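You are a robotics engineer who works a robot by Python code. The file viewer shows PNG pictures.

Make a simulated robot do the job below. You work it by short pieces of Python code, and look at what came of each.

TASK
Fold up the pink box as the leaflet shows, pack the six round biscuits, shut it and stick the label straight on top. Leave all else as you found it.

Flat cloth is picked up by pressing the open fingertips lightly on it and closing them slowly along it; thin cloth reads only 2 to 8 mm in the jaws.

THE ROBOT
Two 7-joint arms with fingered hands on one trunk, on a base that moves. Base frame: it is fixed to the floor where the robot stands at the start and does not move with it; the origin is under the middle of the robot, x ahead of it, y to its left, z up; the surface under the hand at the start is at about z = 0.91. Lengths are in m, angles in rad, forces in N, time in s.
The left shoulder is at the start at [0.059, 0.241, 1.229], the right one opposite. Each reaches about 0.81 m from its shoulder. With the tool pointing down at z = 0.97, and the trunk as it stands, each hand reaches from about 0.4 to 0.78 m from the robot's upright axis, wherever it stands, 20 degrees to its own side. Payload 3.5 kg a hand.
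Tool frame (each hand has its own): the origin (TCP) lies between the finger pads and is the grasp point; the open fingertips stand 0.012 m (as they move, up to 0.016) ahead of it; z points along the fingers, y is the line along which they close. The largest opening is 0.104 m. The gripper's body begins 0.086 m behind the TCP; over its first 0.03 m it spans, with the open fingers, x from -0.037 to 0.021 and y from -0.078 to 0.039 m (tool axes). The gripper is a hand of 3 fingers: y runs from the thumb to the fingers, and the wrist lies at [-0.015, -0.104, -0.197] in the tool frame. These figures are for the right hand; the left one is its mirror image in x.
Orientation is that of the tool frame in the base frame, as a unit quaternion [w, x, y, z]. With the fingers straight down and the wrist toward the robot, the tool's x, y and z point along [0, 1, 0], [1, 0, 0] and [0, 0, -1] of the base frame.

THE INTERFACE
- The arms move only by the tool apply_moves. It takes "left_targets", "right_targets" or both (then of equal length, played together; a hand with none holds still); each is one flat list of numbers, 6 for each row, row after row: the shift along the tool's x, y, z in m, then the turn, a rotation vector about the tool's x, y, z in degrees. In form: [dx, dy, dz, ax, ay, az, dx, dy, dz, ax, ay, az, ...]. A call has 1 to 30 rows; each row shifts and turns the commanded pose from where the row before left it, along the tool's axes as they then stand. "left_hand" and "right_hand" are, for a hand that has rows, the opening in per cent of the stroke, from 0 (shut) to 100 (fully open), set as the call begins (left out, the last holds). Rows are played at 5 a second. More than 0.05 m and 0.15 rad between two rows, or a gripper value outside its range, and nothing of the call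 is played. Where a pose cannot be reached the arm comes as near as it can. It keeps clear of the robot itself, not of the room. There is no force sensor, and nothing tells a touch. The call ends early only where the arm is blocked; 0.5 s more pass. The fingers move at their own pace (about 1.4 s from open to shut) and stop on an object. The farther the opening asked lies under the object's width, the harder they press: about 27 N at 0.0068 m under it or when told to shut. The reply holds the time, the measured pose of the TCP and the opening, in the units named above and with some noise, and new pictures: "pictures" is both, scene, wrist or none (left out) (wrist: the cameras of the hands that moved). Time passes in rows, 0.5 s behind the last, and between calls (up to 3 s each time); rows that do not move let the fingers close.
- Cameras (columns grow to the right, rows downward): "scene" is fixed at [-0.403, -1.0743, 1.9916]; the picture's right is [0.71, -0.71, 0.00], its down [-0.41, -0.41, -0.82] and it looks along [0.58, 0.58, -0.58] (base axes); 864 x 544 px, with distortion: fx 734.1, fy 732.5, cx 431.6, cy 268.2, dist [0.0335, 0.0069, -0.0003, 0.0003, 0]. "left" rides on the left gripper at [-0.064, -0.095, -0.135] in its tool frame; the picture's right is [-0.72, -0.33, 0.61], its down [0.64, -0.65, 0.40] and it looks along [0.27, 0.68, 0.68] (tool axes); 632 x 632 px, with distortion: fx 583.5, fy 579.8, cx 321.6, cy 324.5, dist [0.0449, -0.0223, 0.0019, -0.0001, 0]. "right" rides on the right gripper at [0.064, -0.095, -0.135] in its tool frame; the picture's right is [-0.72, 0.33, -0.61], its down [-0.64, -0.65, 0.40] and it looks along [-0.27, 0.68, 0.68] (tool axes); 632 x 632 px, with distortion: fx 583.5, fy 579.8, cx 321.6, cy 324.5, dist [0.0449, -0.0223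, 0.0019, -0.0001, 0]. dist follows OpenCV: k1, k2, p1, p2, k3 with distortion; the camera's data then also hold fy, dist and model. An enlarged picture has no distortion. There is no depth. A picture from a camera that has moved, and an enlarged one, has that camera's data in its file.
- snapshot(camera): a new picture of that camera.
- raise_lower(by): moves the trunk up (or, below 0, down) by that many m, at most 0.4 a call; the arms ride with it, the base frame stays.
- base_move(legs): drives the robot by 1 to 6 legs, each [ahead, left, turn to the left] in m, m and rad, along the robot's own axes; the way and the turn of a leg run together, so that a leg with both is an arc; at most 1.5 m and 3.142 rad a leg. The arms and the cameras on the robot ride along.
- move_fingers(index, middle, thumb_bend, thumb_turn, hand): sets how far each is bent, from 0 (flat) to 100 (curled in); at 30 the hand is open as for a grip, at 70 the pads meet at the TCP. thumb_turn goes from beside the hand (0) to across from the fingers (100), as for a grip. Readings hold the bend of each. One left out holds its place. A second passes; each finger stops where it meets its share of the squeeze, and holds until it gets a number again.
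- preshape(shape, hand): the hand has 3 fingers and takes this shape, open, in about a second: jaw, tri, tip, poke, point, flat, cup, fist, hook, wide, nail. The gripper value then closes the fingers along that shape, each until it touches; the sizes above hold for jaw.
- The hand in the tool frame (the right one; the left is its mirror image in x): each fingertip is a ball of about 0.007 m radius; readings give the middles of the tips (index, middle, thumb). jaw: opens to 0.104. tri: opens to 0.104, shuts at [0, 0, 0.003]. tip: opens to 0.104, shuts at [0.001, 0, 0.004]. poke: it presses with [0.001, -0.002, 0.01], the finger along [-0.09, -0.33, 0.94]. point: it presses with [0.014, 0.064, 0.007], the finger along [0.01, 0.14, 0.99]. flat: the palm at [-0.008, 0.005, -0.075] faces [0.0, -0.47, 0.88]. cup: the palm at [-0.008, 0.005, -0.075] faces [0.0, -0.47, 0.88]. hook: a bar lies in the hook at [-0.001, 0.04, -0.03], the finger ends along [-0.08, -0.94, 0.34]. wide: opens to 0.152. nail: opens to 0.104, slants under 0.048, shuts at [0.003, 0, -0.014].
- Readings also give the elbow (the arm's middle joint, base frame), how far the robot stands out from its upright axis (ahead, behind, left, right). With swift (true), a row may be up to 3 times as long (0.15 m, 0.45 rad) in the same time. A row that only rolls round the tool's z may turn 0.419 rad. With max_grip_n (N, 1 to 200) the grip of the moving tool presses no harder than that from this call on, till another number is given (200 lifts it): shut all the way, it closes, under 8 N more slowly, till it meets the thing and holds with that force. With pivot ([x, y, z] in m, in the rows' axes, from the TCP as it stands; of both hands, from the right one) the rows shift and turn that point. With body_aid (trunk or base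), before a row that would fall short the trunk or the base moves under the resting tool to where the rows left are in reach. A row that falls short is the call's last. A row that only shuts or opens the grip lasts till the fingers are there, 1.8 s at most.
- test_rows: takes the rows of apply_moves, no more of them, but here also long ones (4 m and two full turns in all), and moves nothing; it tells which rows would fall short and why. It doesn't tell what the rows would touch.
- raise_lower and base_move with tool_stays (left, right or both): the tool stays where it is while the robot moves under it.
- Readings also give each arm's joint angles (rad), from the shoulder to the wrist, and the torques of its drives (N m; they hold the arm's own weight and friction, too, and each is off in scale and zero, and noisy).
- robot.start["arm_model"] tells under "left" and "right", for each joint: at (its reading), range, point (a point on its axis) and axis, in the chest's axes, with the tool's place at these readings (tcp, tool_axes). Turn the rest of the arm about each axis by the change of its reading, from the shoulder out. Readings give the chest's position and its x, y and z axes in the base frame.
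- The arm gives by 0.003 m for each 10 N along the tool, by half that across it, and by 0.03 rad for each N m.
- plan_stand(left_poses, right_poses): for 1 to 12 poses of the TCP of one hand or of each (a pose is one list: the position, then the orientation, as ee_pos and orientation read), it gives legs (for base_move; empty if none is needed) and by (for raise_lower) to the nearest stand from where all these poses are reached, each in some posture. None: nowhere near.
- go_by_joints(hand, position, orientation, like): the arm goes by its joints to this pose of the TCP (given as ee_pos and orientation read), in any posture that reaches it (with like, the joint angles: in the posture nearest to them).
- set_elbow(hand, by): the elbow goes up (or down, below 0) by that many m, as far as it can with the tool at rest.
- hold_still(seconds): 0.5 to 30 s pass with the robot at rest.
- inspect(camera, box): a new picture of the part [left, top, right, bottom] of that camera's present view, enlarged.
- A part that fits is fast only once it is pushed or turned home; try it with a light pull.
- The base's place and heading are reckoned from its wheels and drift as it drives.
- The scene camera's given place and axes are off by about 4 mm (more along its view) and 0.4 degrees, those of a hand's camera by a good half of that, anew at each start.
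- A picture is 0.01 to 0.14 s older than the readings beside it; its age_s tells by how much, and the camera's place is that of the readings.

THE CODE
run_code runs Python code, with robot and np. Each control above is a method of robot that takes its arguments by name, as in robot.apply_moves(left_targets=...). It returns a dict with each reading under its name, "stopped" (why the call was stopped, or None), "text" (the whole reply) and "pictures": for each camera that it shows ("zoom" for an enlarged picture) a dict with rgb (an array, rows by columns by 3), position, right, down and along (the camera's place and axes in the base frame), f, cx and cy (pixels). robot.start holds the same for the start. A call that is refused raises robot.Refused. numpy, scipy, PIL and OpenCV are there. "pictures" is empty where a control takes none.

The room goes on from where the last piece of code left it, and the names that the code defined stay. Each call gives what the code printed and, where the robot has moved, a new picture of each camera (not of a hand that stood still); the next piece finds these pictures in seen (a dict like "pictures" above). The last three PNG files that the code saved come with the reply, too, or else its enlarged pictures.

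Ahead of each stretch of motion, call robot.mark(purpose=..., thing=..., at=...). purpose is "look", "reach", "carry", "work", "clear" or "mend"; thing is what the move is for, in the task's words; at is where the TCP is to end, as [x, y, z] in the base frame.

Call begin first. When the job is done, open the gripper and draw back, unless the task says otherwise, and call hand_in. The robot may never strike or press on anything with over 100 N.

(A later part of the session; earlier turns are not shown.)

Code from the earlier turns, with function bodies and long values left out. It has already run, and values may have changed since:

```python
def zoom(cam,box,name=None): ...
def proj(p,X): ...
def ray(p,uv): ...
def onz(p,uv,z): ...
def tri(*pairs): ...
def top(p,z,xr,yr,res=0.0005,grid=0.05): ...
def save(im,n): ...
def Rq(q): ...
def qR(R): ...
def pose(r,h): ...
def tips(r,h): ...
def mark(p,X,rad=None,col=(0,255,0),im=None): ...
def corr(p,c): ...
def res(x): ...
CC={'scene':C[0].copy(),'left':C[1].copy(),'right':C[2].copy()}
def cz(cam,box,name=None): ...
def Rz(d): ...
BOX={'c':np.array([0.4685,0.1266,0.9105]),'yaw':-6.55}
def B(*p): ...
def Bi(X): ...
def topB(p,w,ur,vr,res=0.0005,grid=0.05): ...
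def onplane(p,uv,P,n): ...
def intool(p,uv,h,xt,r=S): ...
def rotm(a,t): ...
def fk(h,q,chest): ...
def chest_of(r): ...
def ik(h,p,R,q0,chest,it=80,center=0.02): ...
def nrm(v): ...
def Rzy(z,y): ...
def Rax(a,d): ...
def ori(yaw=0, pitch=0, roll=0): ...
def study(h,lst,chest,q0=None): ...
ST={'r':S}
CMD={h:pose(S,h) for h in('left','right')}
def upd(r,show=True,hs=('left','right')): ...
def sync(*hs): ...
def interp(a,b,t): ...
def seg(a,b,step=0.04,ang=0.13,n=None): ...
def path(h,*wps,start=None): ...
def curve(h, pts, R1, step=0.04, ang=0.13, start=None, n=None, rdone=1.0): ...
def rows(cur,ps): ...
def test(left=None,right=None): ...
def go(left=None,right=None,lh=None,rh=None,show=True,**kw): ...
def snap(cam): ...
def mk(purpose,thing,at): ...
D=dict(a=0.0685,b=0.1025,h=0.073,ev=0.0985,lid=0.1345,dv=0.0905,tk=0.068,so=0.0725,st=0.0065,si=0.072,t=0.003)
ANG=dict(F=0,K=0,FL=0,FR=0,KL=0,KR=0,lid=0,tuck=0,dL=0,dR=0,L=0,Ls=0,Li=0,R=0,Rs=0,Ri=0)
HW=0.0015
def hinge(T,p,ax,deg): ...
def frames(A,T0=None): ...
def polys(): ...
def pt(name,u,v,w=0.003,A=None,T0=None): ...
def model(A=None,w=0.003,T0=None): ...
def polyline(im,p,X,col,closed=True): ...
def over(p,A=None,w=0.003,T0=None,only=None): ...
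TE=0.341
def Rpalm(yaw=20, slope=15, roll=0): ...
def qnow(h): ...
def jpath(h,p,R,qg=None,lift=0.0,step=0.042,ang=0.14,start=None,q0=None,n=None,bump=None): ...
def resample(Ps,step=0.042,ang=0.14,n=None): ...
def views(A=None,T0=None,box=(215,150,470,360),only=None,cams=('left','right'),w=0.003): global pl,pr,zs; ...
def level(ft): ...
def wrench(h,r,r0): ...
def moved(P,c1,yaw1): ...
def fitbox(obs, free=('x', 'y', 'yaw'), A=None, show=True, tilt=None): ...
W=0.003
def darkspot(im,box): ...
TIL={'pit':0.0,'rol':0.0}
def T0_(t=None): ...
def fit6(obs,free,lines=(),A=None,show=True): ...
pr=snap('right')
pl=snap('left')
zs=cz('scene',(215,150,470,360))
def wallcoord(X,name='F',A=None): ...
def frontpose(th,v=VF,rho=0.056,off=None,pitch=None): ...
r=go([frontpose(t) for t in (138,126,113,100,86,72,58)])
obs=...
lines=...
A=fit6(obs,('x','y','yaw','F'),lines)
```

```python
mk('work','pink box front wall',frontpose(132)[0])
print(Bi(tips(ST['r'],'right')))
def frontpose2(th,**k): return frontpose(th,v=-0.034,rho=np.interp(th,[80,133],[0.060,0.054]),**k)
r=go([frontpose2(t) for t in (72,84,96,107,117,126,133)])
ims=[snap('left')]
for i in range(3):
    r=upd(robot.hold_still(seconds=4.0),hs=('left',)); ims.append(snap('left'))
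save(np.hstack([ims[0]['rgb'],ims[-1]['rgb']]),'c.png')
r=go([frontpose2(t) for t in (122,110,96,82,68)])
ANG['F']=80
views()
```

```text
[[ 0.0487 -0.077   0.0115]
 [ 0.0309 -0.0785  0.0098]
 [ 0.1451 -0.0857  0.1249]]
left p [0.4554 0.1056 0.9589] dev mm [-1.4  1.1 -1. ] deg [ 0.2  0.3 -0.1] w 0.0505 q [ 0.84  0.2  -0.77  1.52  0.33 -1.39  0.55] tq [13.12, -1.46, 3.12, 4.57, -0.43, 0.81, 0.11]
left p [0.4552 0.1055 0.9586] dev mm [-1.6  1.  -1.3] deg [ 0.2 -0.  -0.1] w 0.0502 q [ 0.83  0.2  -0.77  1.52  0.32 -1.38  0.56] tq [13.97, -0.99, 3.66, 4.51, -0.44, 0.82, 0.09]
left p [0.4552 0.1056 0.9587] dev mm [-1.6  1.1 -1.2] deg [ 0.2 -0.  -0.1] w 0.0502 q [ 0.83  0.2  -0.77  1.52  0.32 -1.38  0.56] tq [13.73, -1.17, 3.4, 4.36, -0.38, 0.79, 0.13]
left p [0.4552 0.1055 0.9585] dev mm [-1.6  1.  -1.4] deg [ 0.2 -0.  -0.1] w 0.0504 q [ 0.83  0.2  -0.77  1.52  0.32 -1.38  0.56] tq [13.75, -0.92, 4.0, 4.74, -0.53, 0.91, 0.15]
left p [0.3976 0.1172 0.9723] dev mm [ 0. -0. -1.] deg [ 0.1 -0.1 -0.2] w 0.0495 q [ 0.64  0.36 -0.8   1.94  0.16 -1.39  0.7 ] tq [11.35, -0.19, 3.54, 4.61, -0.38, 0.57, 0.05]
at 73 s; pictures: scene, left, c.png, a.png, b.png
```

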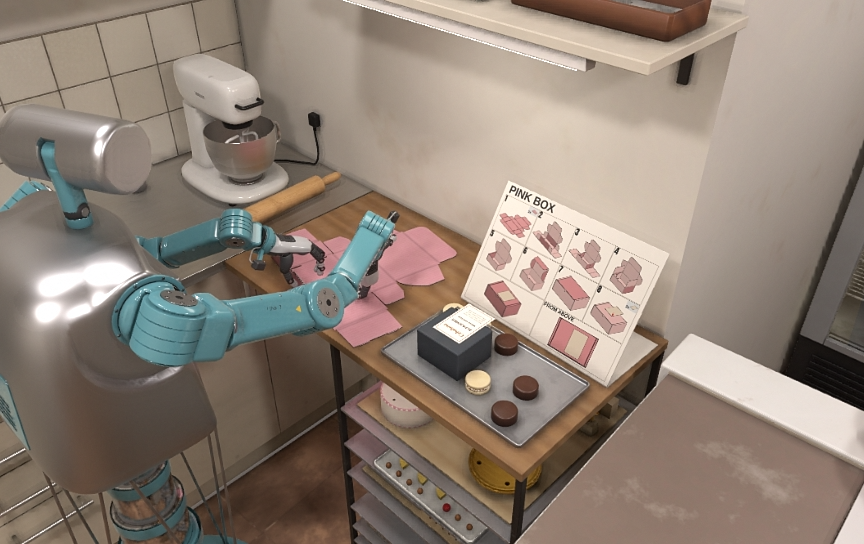

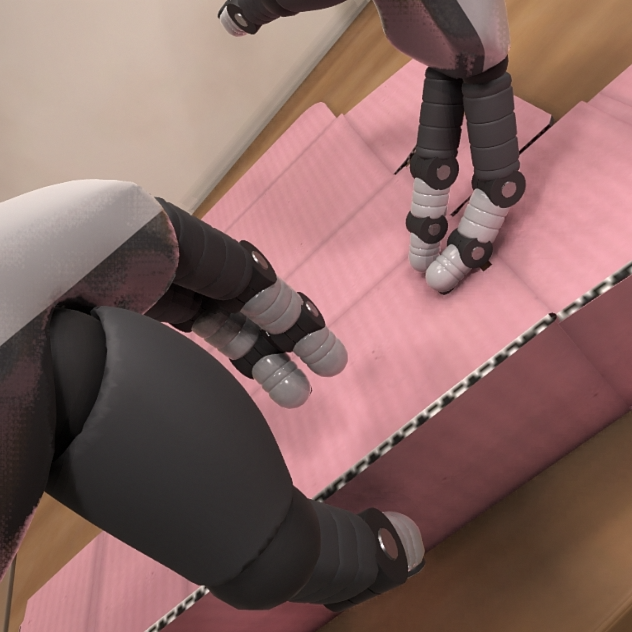

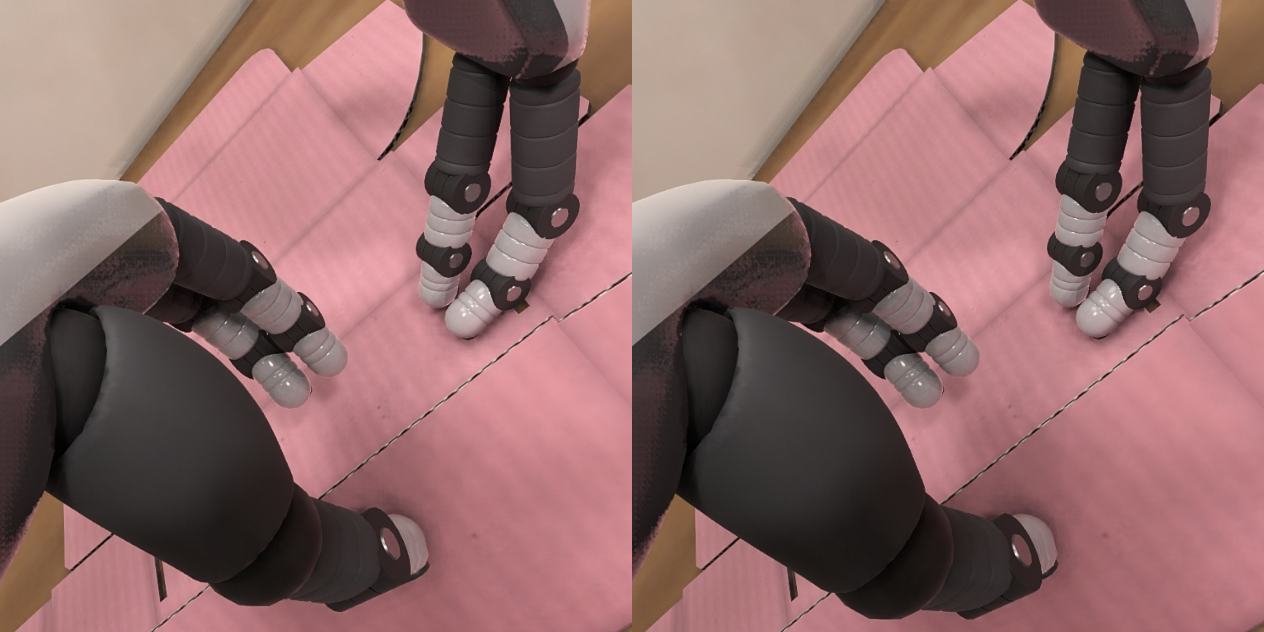

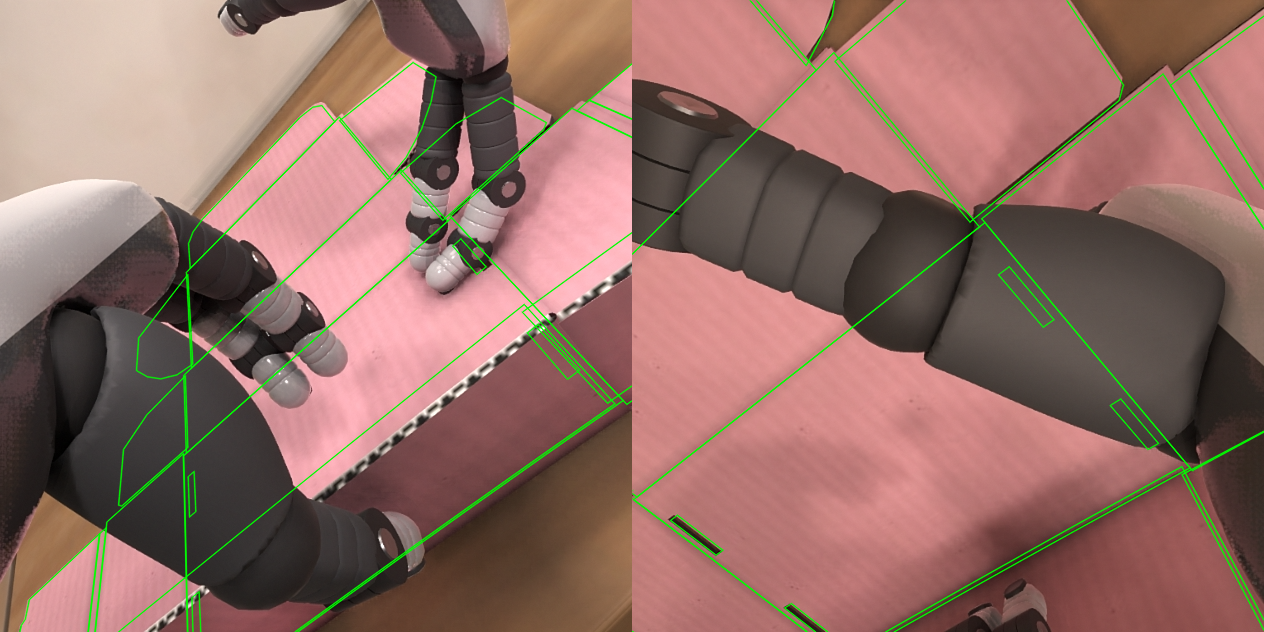

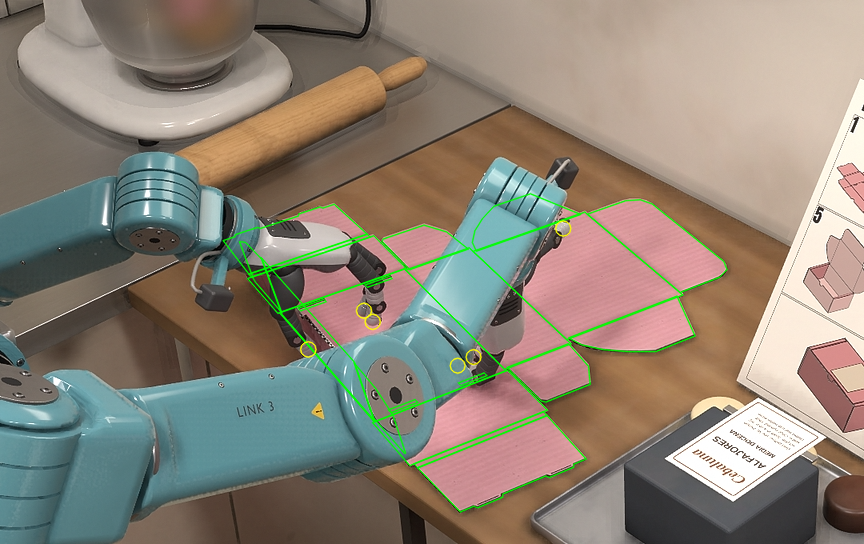

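```python
lines=[(pl,'F',(-.143,0,W),(-.143,-.1,W),(548,313)),(pl,'F',(-.143,0,W),(-.143,-.1,W),(340,477)),(pl,'F',(-.143,0,W),(-.143,-.1,W),(165,615))]
A=fit6([],('F',),lines); ANG.update(A); print(wallcoord(tips(ST['r'],'left')))
A1=fit6([],('F',),[(ims[0],'F',(-.143,0,W),(-.143,-.1,W),(548,316)),(ims[0],'F',(-.143,0,W),(-.143,-.1,W),(340,482))],A=dict(ANG,F=130))
z=cz('left',[380,200,632,452],'a.png')
z=cz('scene',[375,285,605,455],'b.png')
```

```text
c [0.4686 0.1374 0.9097] yaw -12.05 {'pit': 0.0, 'rol': 0.0} {'F': 74.8} res mm [0.  0.2 0.2]
[[-0.1187 -0.0407  0.0519]
 [-0.1209 -0.0234  0.0525]
 [-0.1268 -0.0352 -0.0111]]
c [0.4686 0.1374 0.9097] yaw -12.05 {'pit': 0.0, 'rol': 0.0} {'F': 125.0} res mm [0.3 0.3]
at 73 s; pictures: a.png, b.png
```

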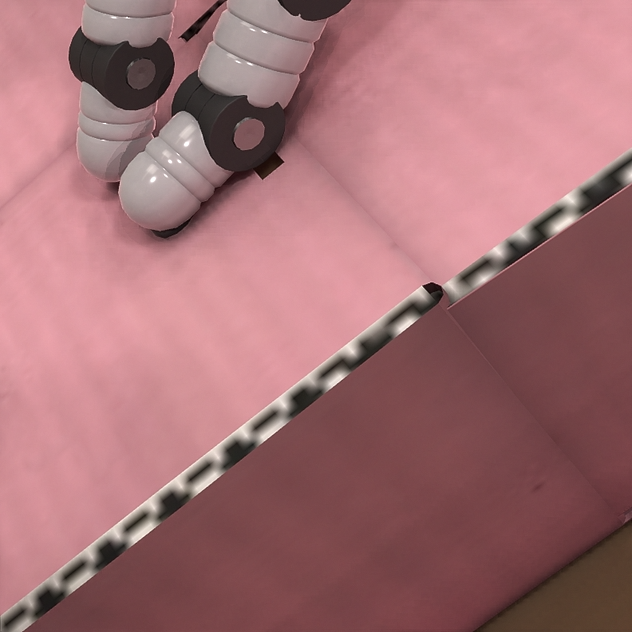

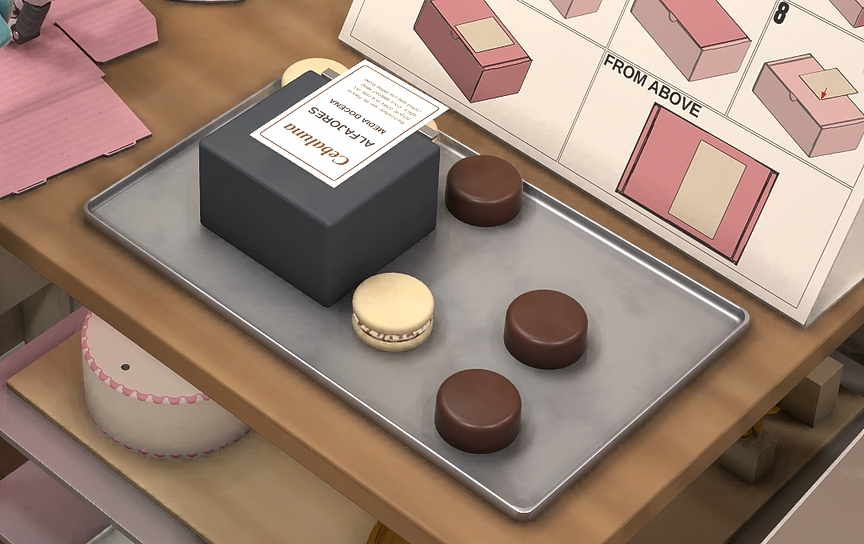

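```python
def wallgrip(v,rho,th=None):
    th=ANG['F'] if th is None else th; t=np.radians(th)
    R=ori(BOX['yaw'],90-th); c=B(np.array([-D['a'],v,HW])+rho*np.array([-np.cos(t),0,np.sin(t)]))
    return (c-R@[0,0,0.003],R)
G=wallgrip(-0.032,0.050)
FT48=np.array([[0.0061,0.0321,0.0042],[-0.0111,0.0323,0.003],[-0.0006,-0.0334,0.0031]]); fm48=FT48[:2].mean(0)
RP=Rpalm(8,22)
pP=np.array([0.523,-0.055,0.955])-RP@fm48
R_=curve('right',[CMD['right'][0]+[0,-0.005,0.045],pP+[-0.01,0.04,0.03],pP],RP,step=0.025)
test([G],R_)
mk('reach','pink box front wall',G[0])
L_=path('left',G+(0.006,))
r=go(L_,R_,lh=30,rh=48)
r=go([G]*4,[R_[-1]]*4,lh=0,max_grip_n=20)
print(r['left_fingertips'],r['right_fingertips'],r['right_bend'])
views()
```

```text
left 1 every row is in reach
left fingertips at the last pose, as now bent (base frame): [[0.411, 0.111, 0.966], [0.415, 0.128, 0.967], [0.352, 0.13, 0.95]]
right 6 every row is in reach
right fingertips at the last pose, as now bent (base frame): [[0.531, -0.066, 0.933], [0.513, -0.063, 0.931], [0.624, -0.103, 1.045]]
left p [0.381  0.1236 0.9615] dev mm [-0.3  0.3 -0.8] deg [ 0.3  0.1 -0.2] w 0.0314 q [ 0.54  0.42 -0.81  2.03  0.05 -1.31  0.74] tq [9.84, -0.32, 3.93, 4.7, -0.44, 0.6, 0.08]
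right p [ 0.5273 -0.0473  0.987 ] dev mm [ 0.6 -0.6  0.8] deg [-0.1 -0.4 -0.3] w 0.0483 q [ 1.16  0.15 -0.55  0.66  1.05 -1.46  1.91] tq [19.54, -0.04, 1.5, 3.91, 0.34, 0.03, -0.03]
left p [0.381  0.1235 0.9613] dev mm [-0.3  0.2 -1. ] deg [ 0.1  0.1 -0.2] w 0.0012 q [ 0.54  0.42 -0.81  2.03  0.05 -1.31  0.74] tq [9.53, 0.81, 3.62, 4.67, -0.45, 0.58, 0.07]
right p [ 0.5273 -0.0472  0.9869] dev mm [ 0.6 -0.5  0.7] deg [-0.1 -0.4 -0.3] w 0.0498 q [ 1.16  0.15 -0.55  0.66  1.05 -1.46  1.91] tq [20.03, 0.27, 1.52, 3.92, 0.36, 0.03, -0.07]
[[-0.0021, 0.0039, 0.0031], [0.0113, 0.0051, 0.0035], [0.0008, -0.0076, 0.0017]] [[0.0061, 0.0321, 0.0036], [-0.0115, 0.0318, 0.0039], [0.0003, -0.0323, 0.0029]] [51.0, 51.0, 51.0, 100.0]
at 77 s; pictures: scene, right, left, a.png, b.png
```

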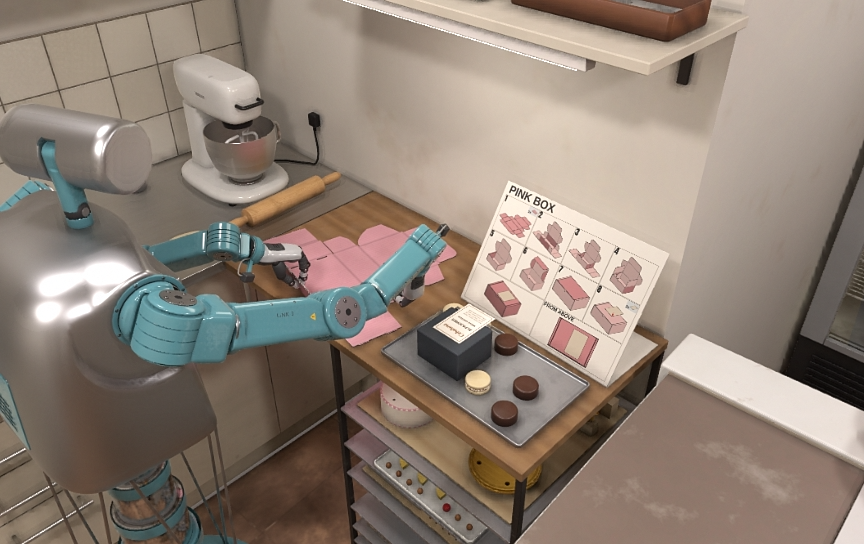

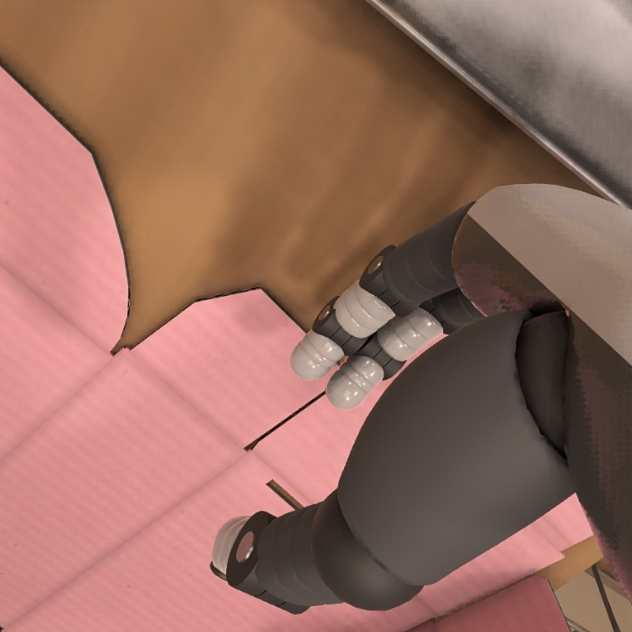

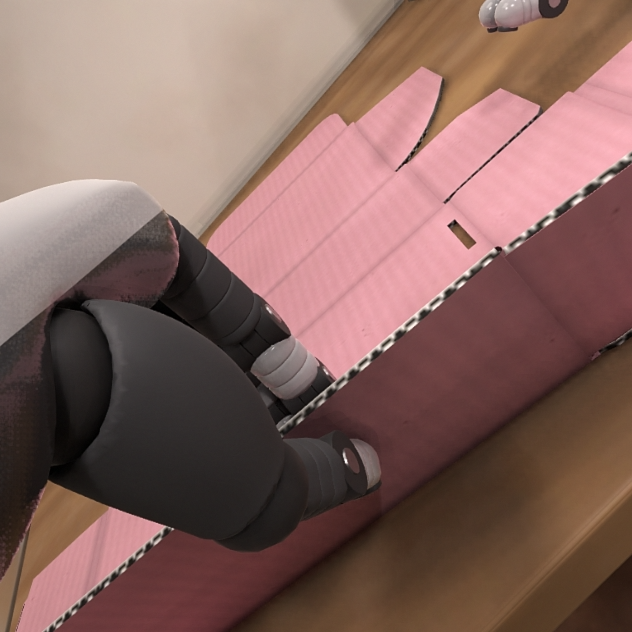

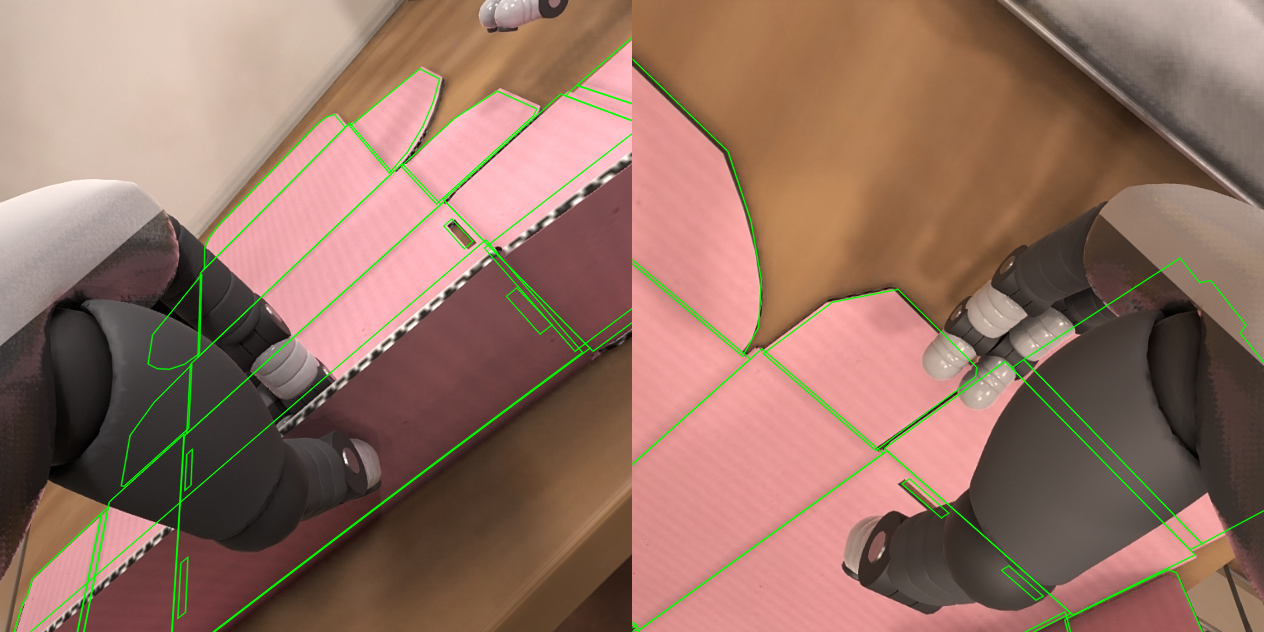

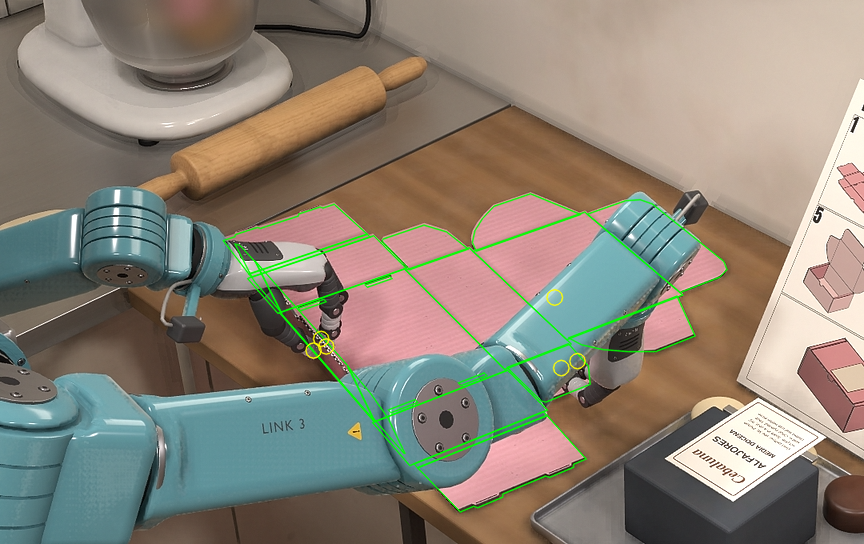

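```python
c1=np.array([0.373,0.135,BOX['c'][2]])
tgt=moved(CMD['left'],c1,0.0); tgt=(tgt[0]+[0,0,0.001],tgt[1])
def seesaw(P,deg):
    piv=np.array([TE,0,0.9097]); R=Rax([0,-1,0],deg); return (piv+R@(P[0]-piv),R@P[1])
L_=path('left',tgt+(0.014,)); test(L_+[seesaw(tgt,d) for d in(5,10,15,20)])
mk('carry','pink box',tgt[0])
r=go(L_)
BOX['c']=c1;BOX['yaw']=0.0
views()
```

```text
left 11 every row is in reach
left fingertips at the last pose, as now bent (base frame): [[0.28, 0.102, 0.942], [0.281, 0.115, 0.942], [0.27, 0.105, 0.936]]
left p [0.2903 0.1031 0.9621] dev mm [-0.3  0.1 -1.2] deg [-0.2 -0.1 -0. ] w 0.0011 q [ 0.36  0.3  -0.96  2.25 -0.35 -1.65  0.92] tq [7.94, -1.69, 1.83, 4.28, -0.68, 0.39, 0.12]
at 79 s; pictures: scene, left, a.png, b.png
```

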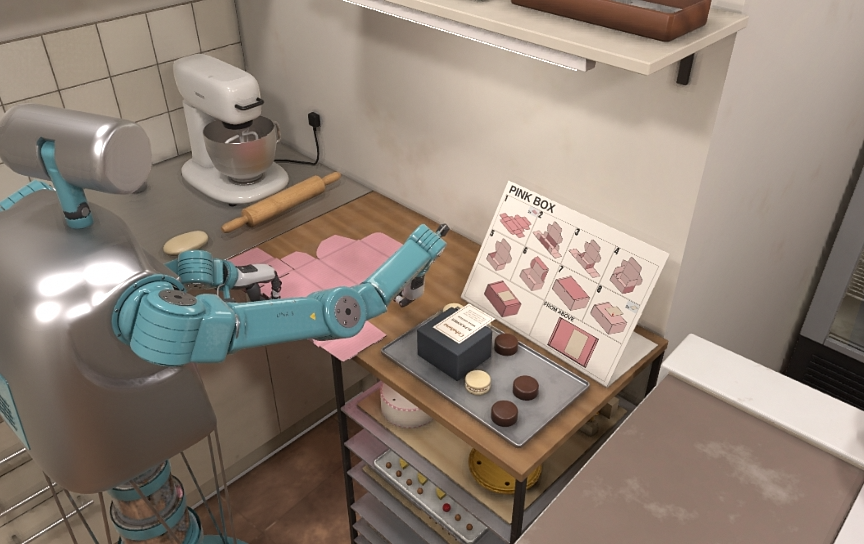

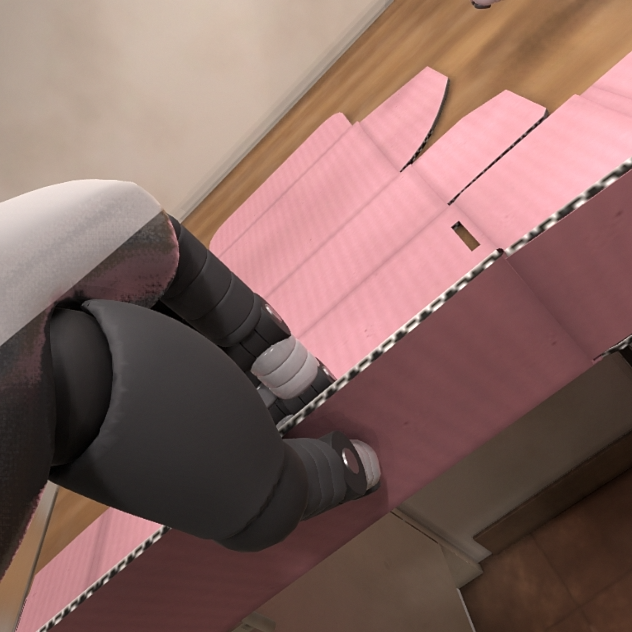

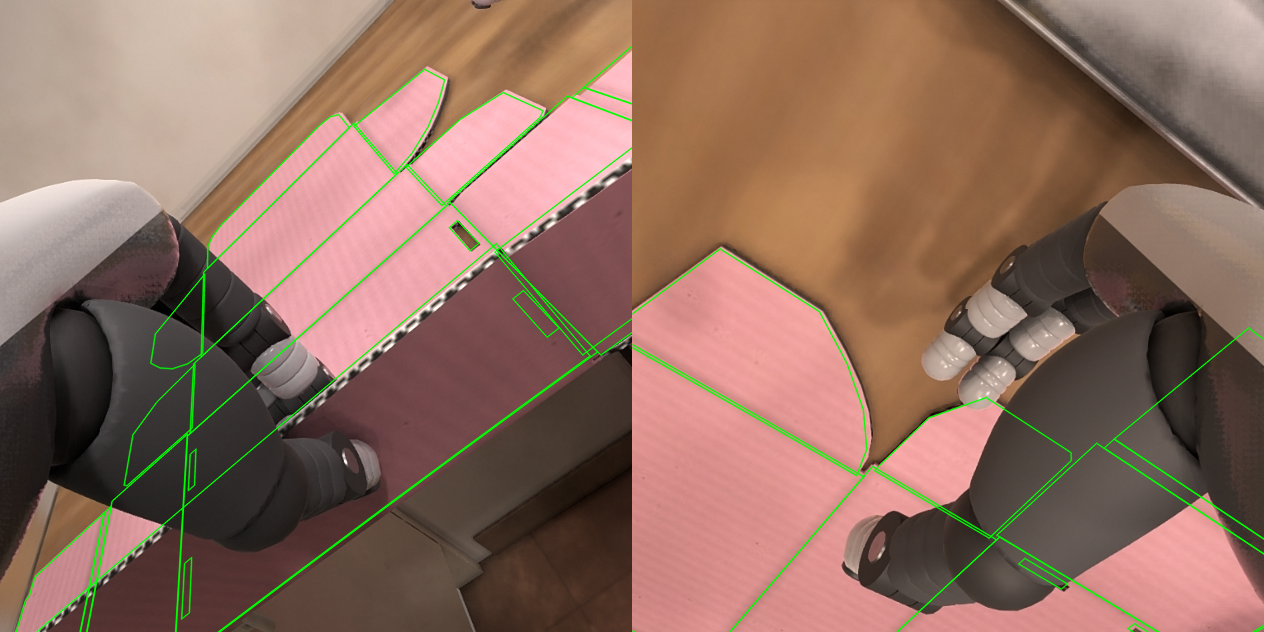

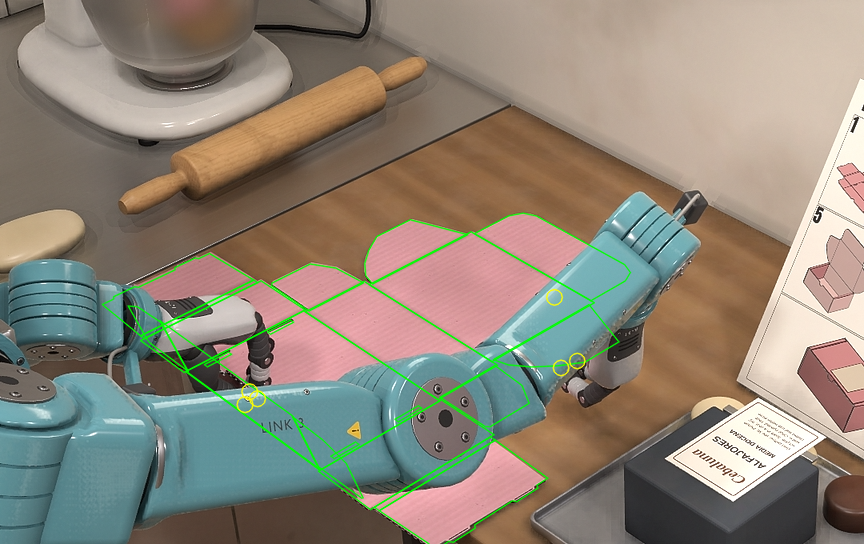

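```python
G0=CMD['left']
L_=[seesaw(G0,d) for d in(3,6,9,12,15,18)]
pP2=np.array([0.519,-0.052,0.9097+0.016])-RP@fm48
mk('work','pink box',L_[-1][0])
r=go(L_,path('right',(pP2,RP,0.006)))
def Tsee(deg):
    R=Rax([0,-1,0],deg); piv=np.array([TE-BOX['c'][0],0,0]); return (R,piv-R@piv)
views(T0=Tsee(15))
```

```text
left p [0.2762 0.1045 0.9439] dev mm [-0.3  1.5 -1.2] deg [-0.1  0.1 -0. ] w 0.0 q [ 0.22  0.41 -1.16  2.2  -0.83 -1.4   1.19] tq [5.01, -0.73, 1.55, 4.63, -0.54, 0.1, 0.06]
right p [ 0.525  -0.0441  0.9573] dev mm [ 2.3 -0.4  0.4] deg [-0.1 -0.4 -0.3] w 0.0498 q [ 1.14  0.12 -0.55  0.58  1.04 -1.39  1.85] tq [19.88, 0.54, 1.33, 3.96, 0.36, 0.01, -0.06]
at 81 s; pictures: scene, right, left, a.png, b.png
```

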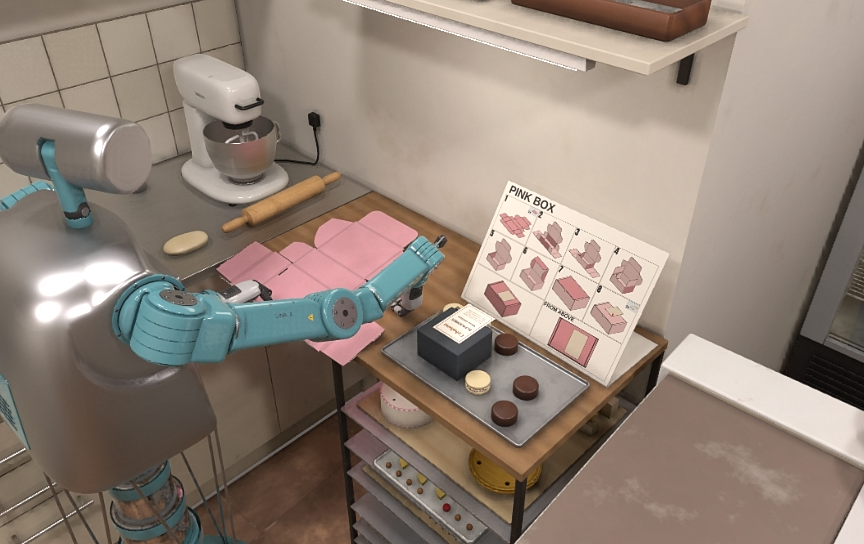

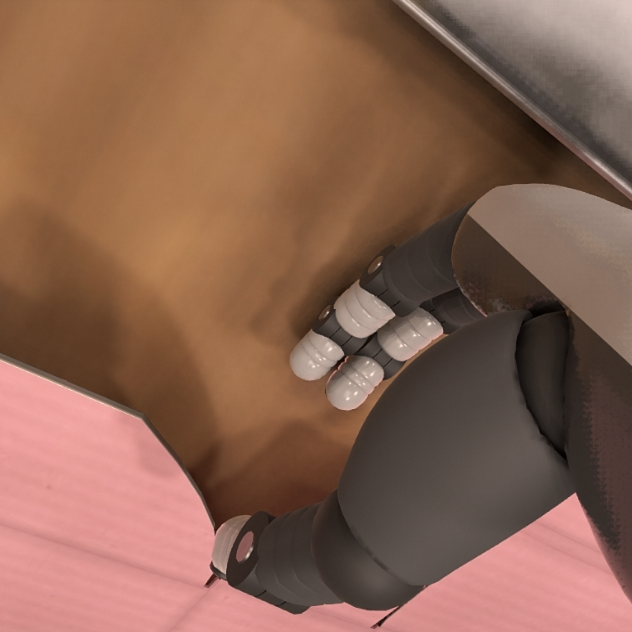

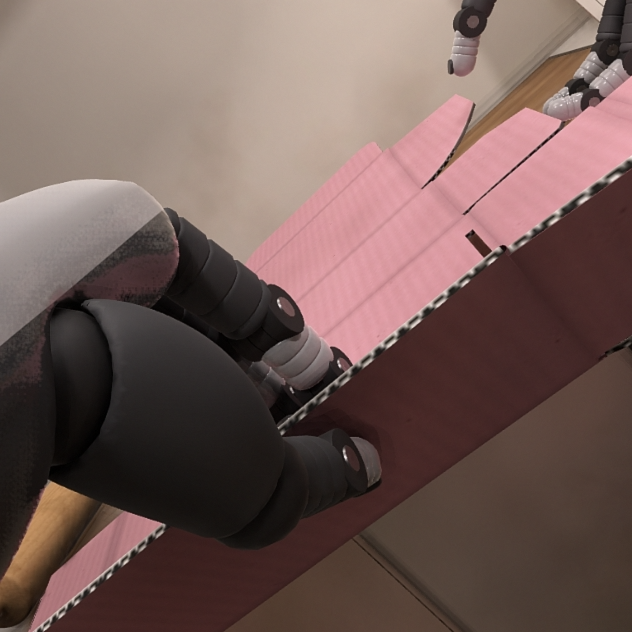

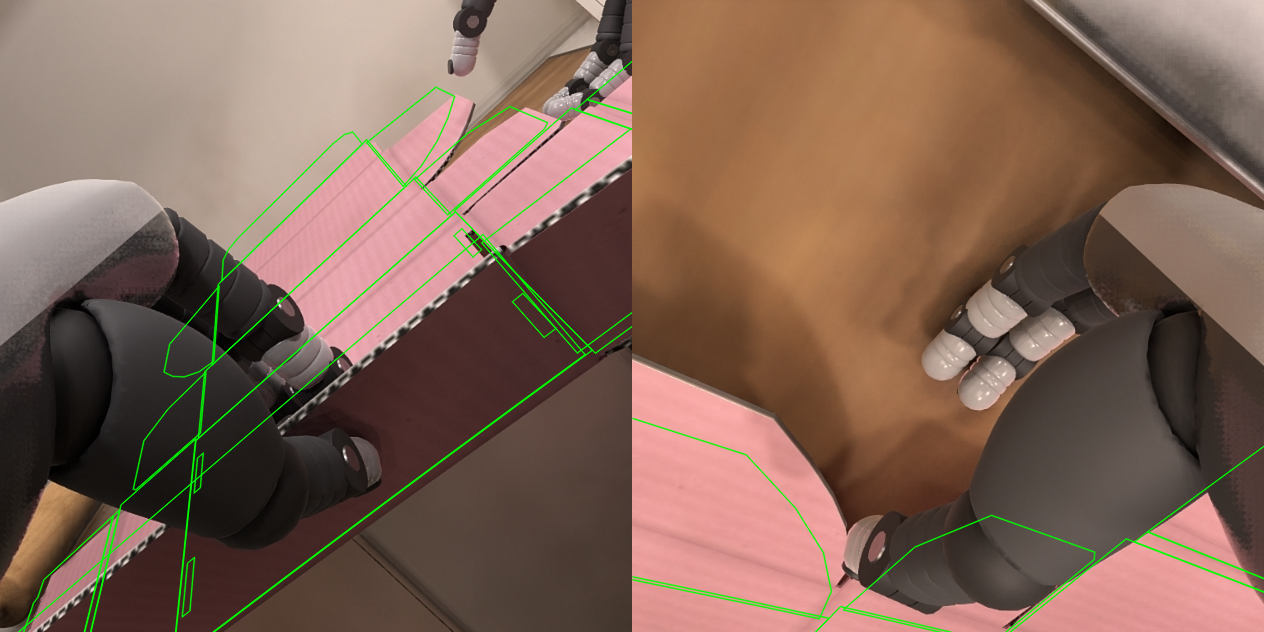

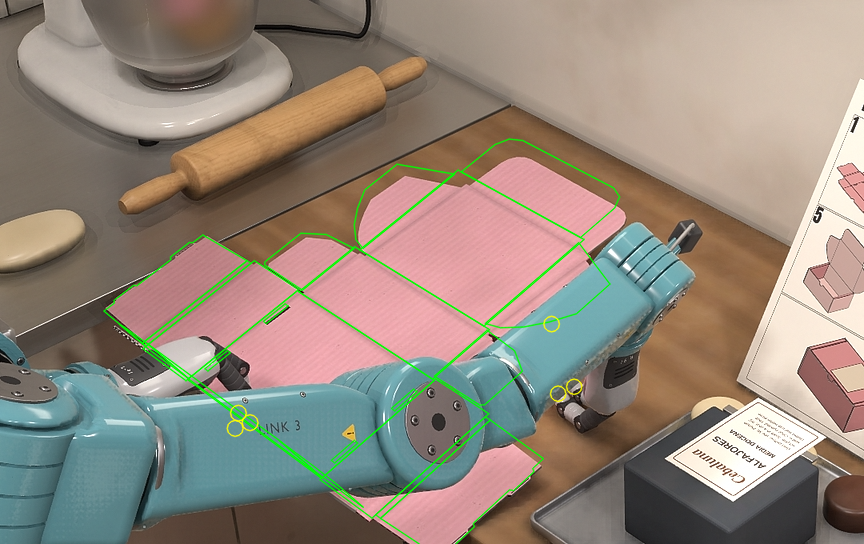

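```python
keep=(BOX['c'].copy(),BOX['yaw'])
obs=[(zs,'Li',(.063,.2535,W),(208,238)),(zs,'Ri',(.063,-.2535,W),(540,463)),(zs,'dL',(.247,.1555,W),(405,177)),(zs,'KL',(.123,.164,W),(305,238)),
     (pl,'KR',(.123,-.164,W),(528,107)),(pl,'dR',(.247,-.1555,W),(458,95)),(pl,'lid',(.1445,-.0905,W),(423,188)),(pr,'lid',(.1445,-.0905,W),(206,587)),(pr,'dR',(.202,-.1555,W),(140,417)),(pr,'base',(.0685,-.1,W),(374,628))]
A=fit6(obs,('x','y','z','yaw','pit','K','lid'))
for n,u,v in[('K',.1415,-.1),('KR',.123,-.164),('KR',.1365,-.1395),('dR',.162,-.125),('dR',.202,-.1555)]: print(n,pt(n,u,v,0,A,T0_())-[0,0,0.9097])
BOX['c'],BOX['yaw']=keep[0].copy(),keep[1]; TIL.update(pit=0,rol=0)
```

```text
c [0.3684 0.1315 0.9388] yaw -0.88 {'pit': 6.1, 'rol': 0.0} {'K': 17.6, 'lid': -0.4} res mm [1.3 2.8 0.8 2.5 1.2 1.4 2.9 1.3 1.6 2. ]
K [0.507  0.0294 0.0364]
KR [ 0.4879 -0.0343  0.0327]
KR [ 0.5015 -0.01    0.0354]
dR [0.5267 0.0041 0.0404]
dR [ 0.5654 -0.027   0.0482]
at 81 s; pictures: none, as the robot has not moved
```

```python
pI=np.array([0.521,0.046,0.9097+0.0135])-RP@fm48
R_=path('right',(pI,RP,0.02)); test(None,R_)
mk('reach','pink box back wall',pI)
r=go(None,R_,pictures='both')
save(np.hstack([snap('left')['rgb'],snap('right')['rgb']]),'c.png')
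mk('work','pink box',G0[0])
r=go([seesaw(G0,d) for d in(14,10,6,3,0)])
ANG['K']=16
views()
```

```text
right 5 right hand would fall short: row 5 (row 5: the arm is stretched; short by 0.01 m and 0.0 rad; the last pose is in reach with the trunk moved by -0.15 m; with body_aid the robot looks for a place from which the rows are in reach)
right fingertips at the last pose, as now bent (base frame): [[0.531, 0.044, 0.924], [0.514, 0.047, 0.923], [0.528, 0.068, 0.984]]
right p [0.5266 0.0433 0.9558] dev mm [  1.9 -11.    1.4] deg [-0.3 -0.3 -0.2] w 0.0486 q [ 1.33 -0.14 -0.66  0.13  1.13 -1.2   1.78] tq [18.44, -1.69, 0.31, 2.67, 0.17, -0.07, -0.1]
left p [0.2918 0.1033 0.9632] dev mm [ 1.2  0.3 -0.1] deg [ 0.  -0.1 -0.1] w 0.0 q [ 0.35  0.29 -0.96  2.26 -0.36 -1.64  0.91] tq [7.74, -1.87, 2.19, 5.05, -0.61, 0.61, 0.05]
at 84 s; pictures: scene, right, left, c.png, a.png, b.png
```

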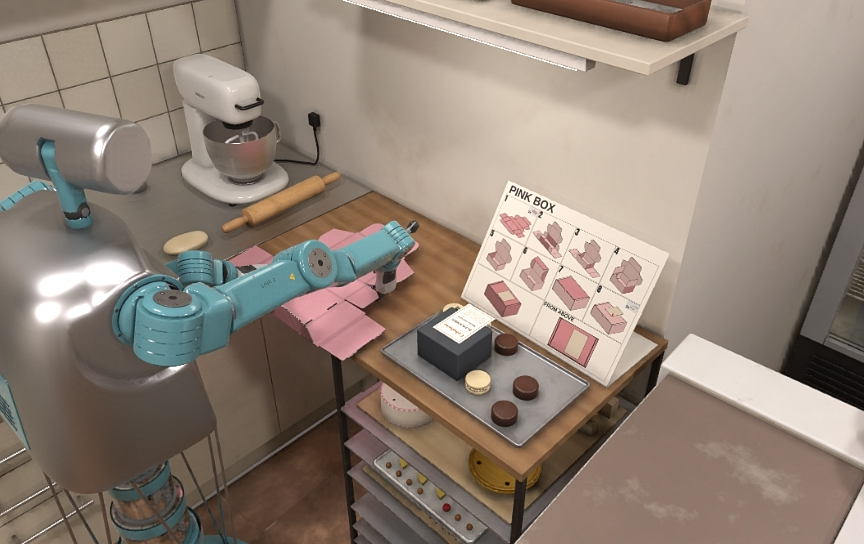

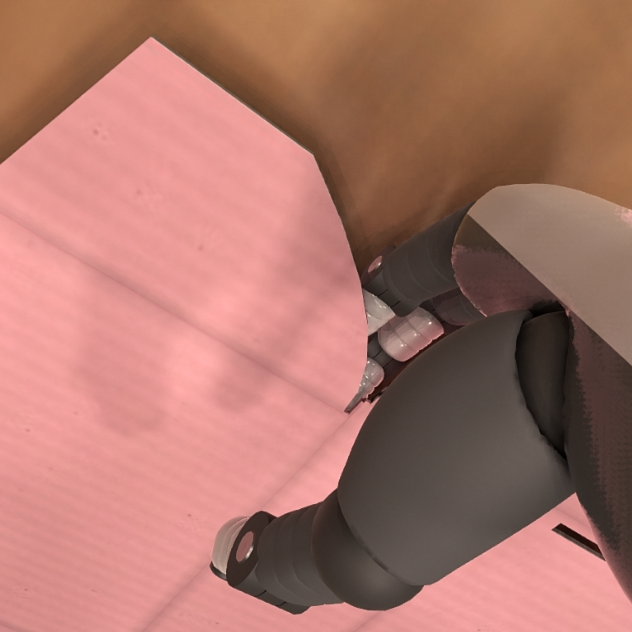

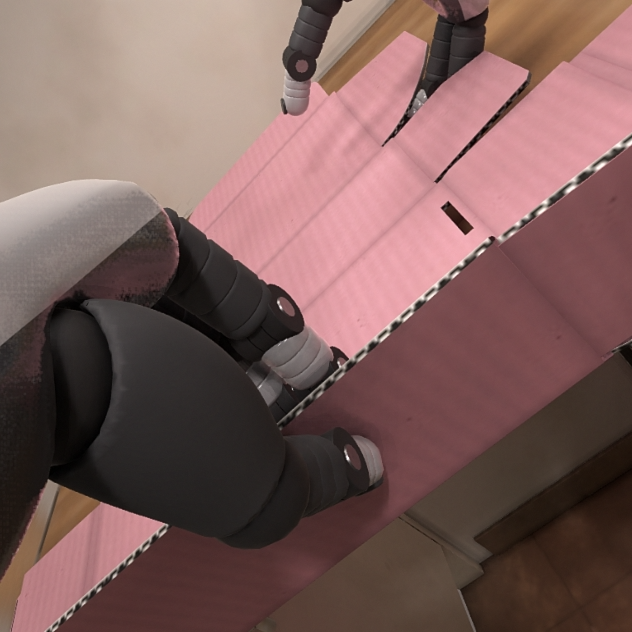

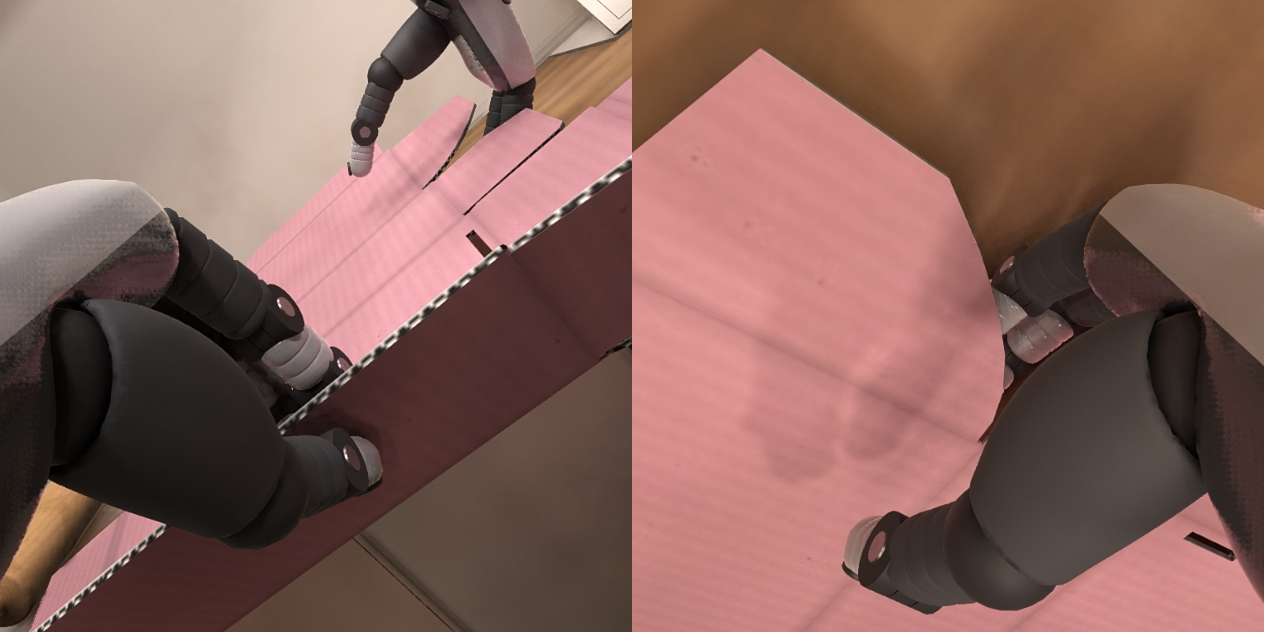

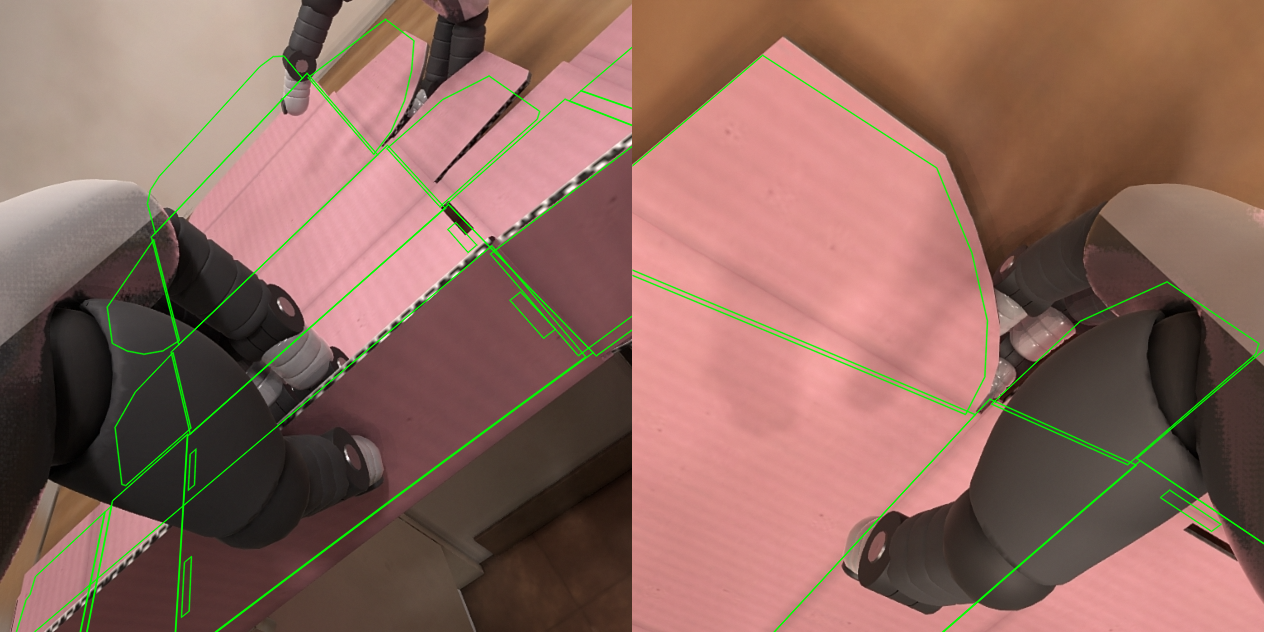

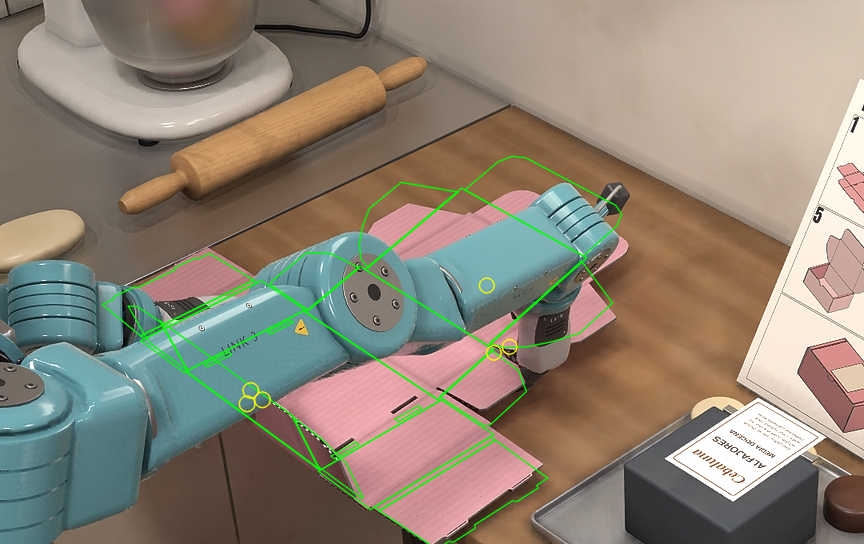

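```python
t=robot.test_rows(right_targets=[0]*6); print(t['text'],tips(ST['r'],'right'))
def straddle(uf,v,pitch,hf,ft,h='left',roll=0):
    R=ori(BOX['yaw'],pitch,roll); f=np.array(ft)[:2].mean(0); return (B(uf,v,hf)-R@f,R)
FT67=np.array([[-0.006,0.042,0.004],[0.011,0.042,0.0035],[0,-0.043,0.003]])
P1=straddle(-0.004,-0.025,15,0.034,FT67)
c=CMD['left']
L_=[c,(c[0]+[0.004,0.001,-0.001],c[1]),(c[0]+[0.011,0.002,-0.003],c[1])]; L_+=path('left',P1+(0.009,),start=L_[-1])
mk('reach','pink box base',P1[0])
r=go(L_,lh=67); rL0=r
print(r['left_fingertips'],Bi(tips(r,'left')),Bi(tips(r,'right')))
views()
```

```text
every row is in reach
right fingertips at the last pose, as now bent (base frame): [[0.529, 0.034, 0.924], [0.513, 0.036, 0.924], [0.526, 0.058, 0.984]] [[0.5304 0.0348 0.9259]
 [0.5133 0.0378 0.9265]
 [0.5276 0.0591 0.9857]]
left p [0.3268 0.1075 0.9362] dev mm [-0.7 -0.  -0.3] deg [-0.1 -0.4  0.1] w 0.0681 q [ 0.39  0.31 -0.92  2.1  -0.3  -1.5   0.95] tq [8.02, -0.71, 2.58, 5.02, -0.64, 0.58, 0.16]
[[-0.0072, 0.0415, 0.0038], [0.0101, 0.0422, 0.0041], [0.0006, -0.0432, 0.003]] [[-0.0052 -0.0346  0.0338]
 [-0.0044 -0.0173  0.0337]
 [-0.0871 -0.027   0.0122]] [[ 0.1574 -0.1002  0.0162]
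 [ 0.1402 -0.0972  0.0168]
 [ 0.1546 -0.0759  0.076 ]]
at 87 s; pictures: scene, left, a.png, b.png
```

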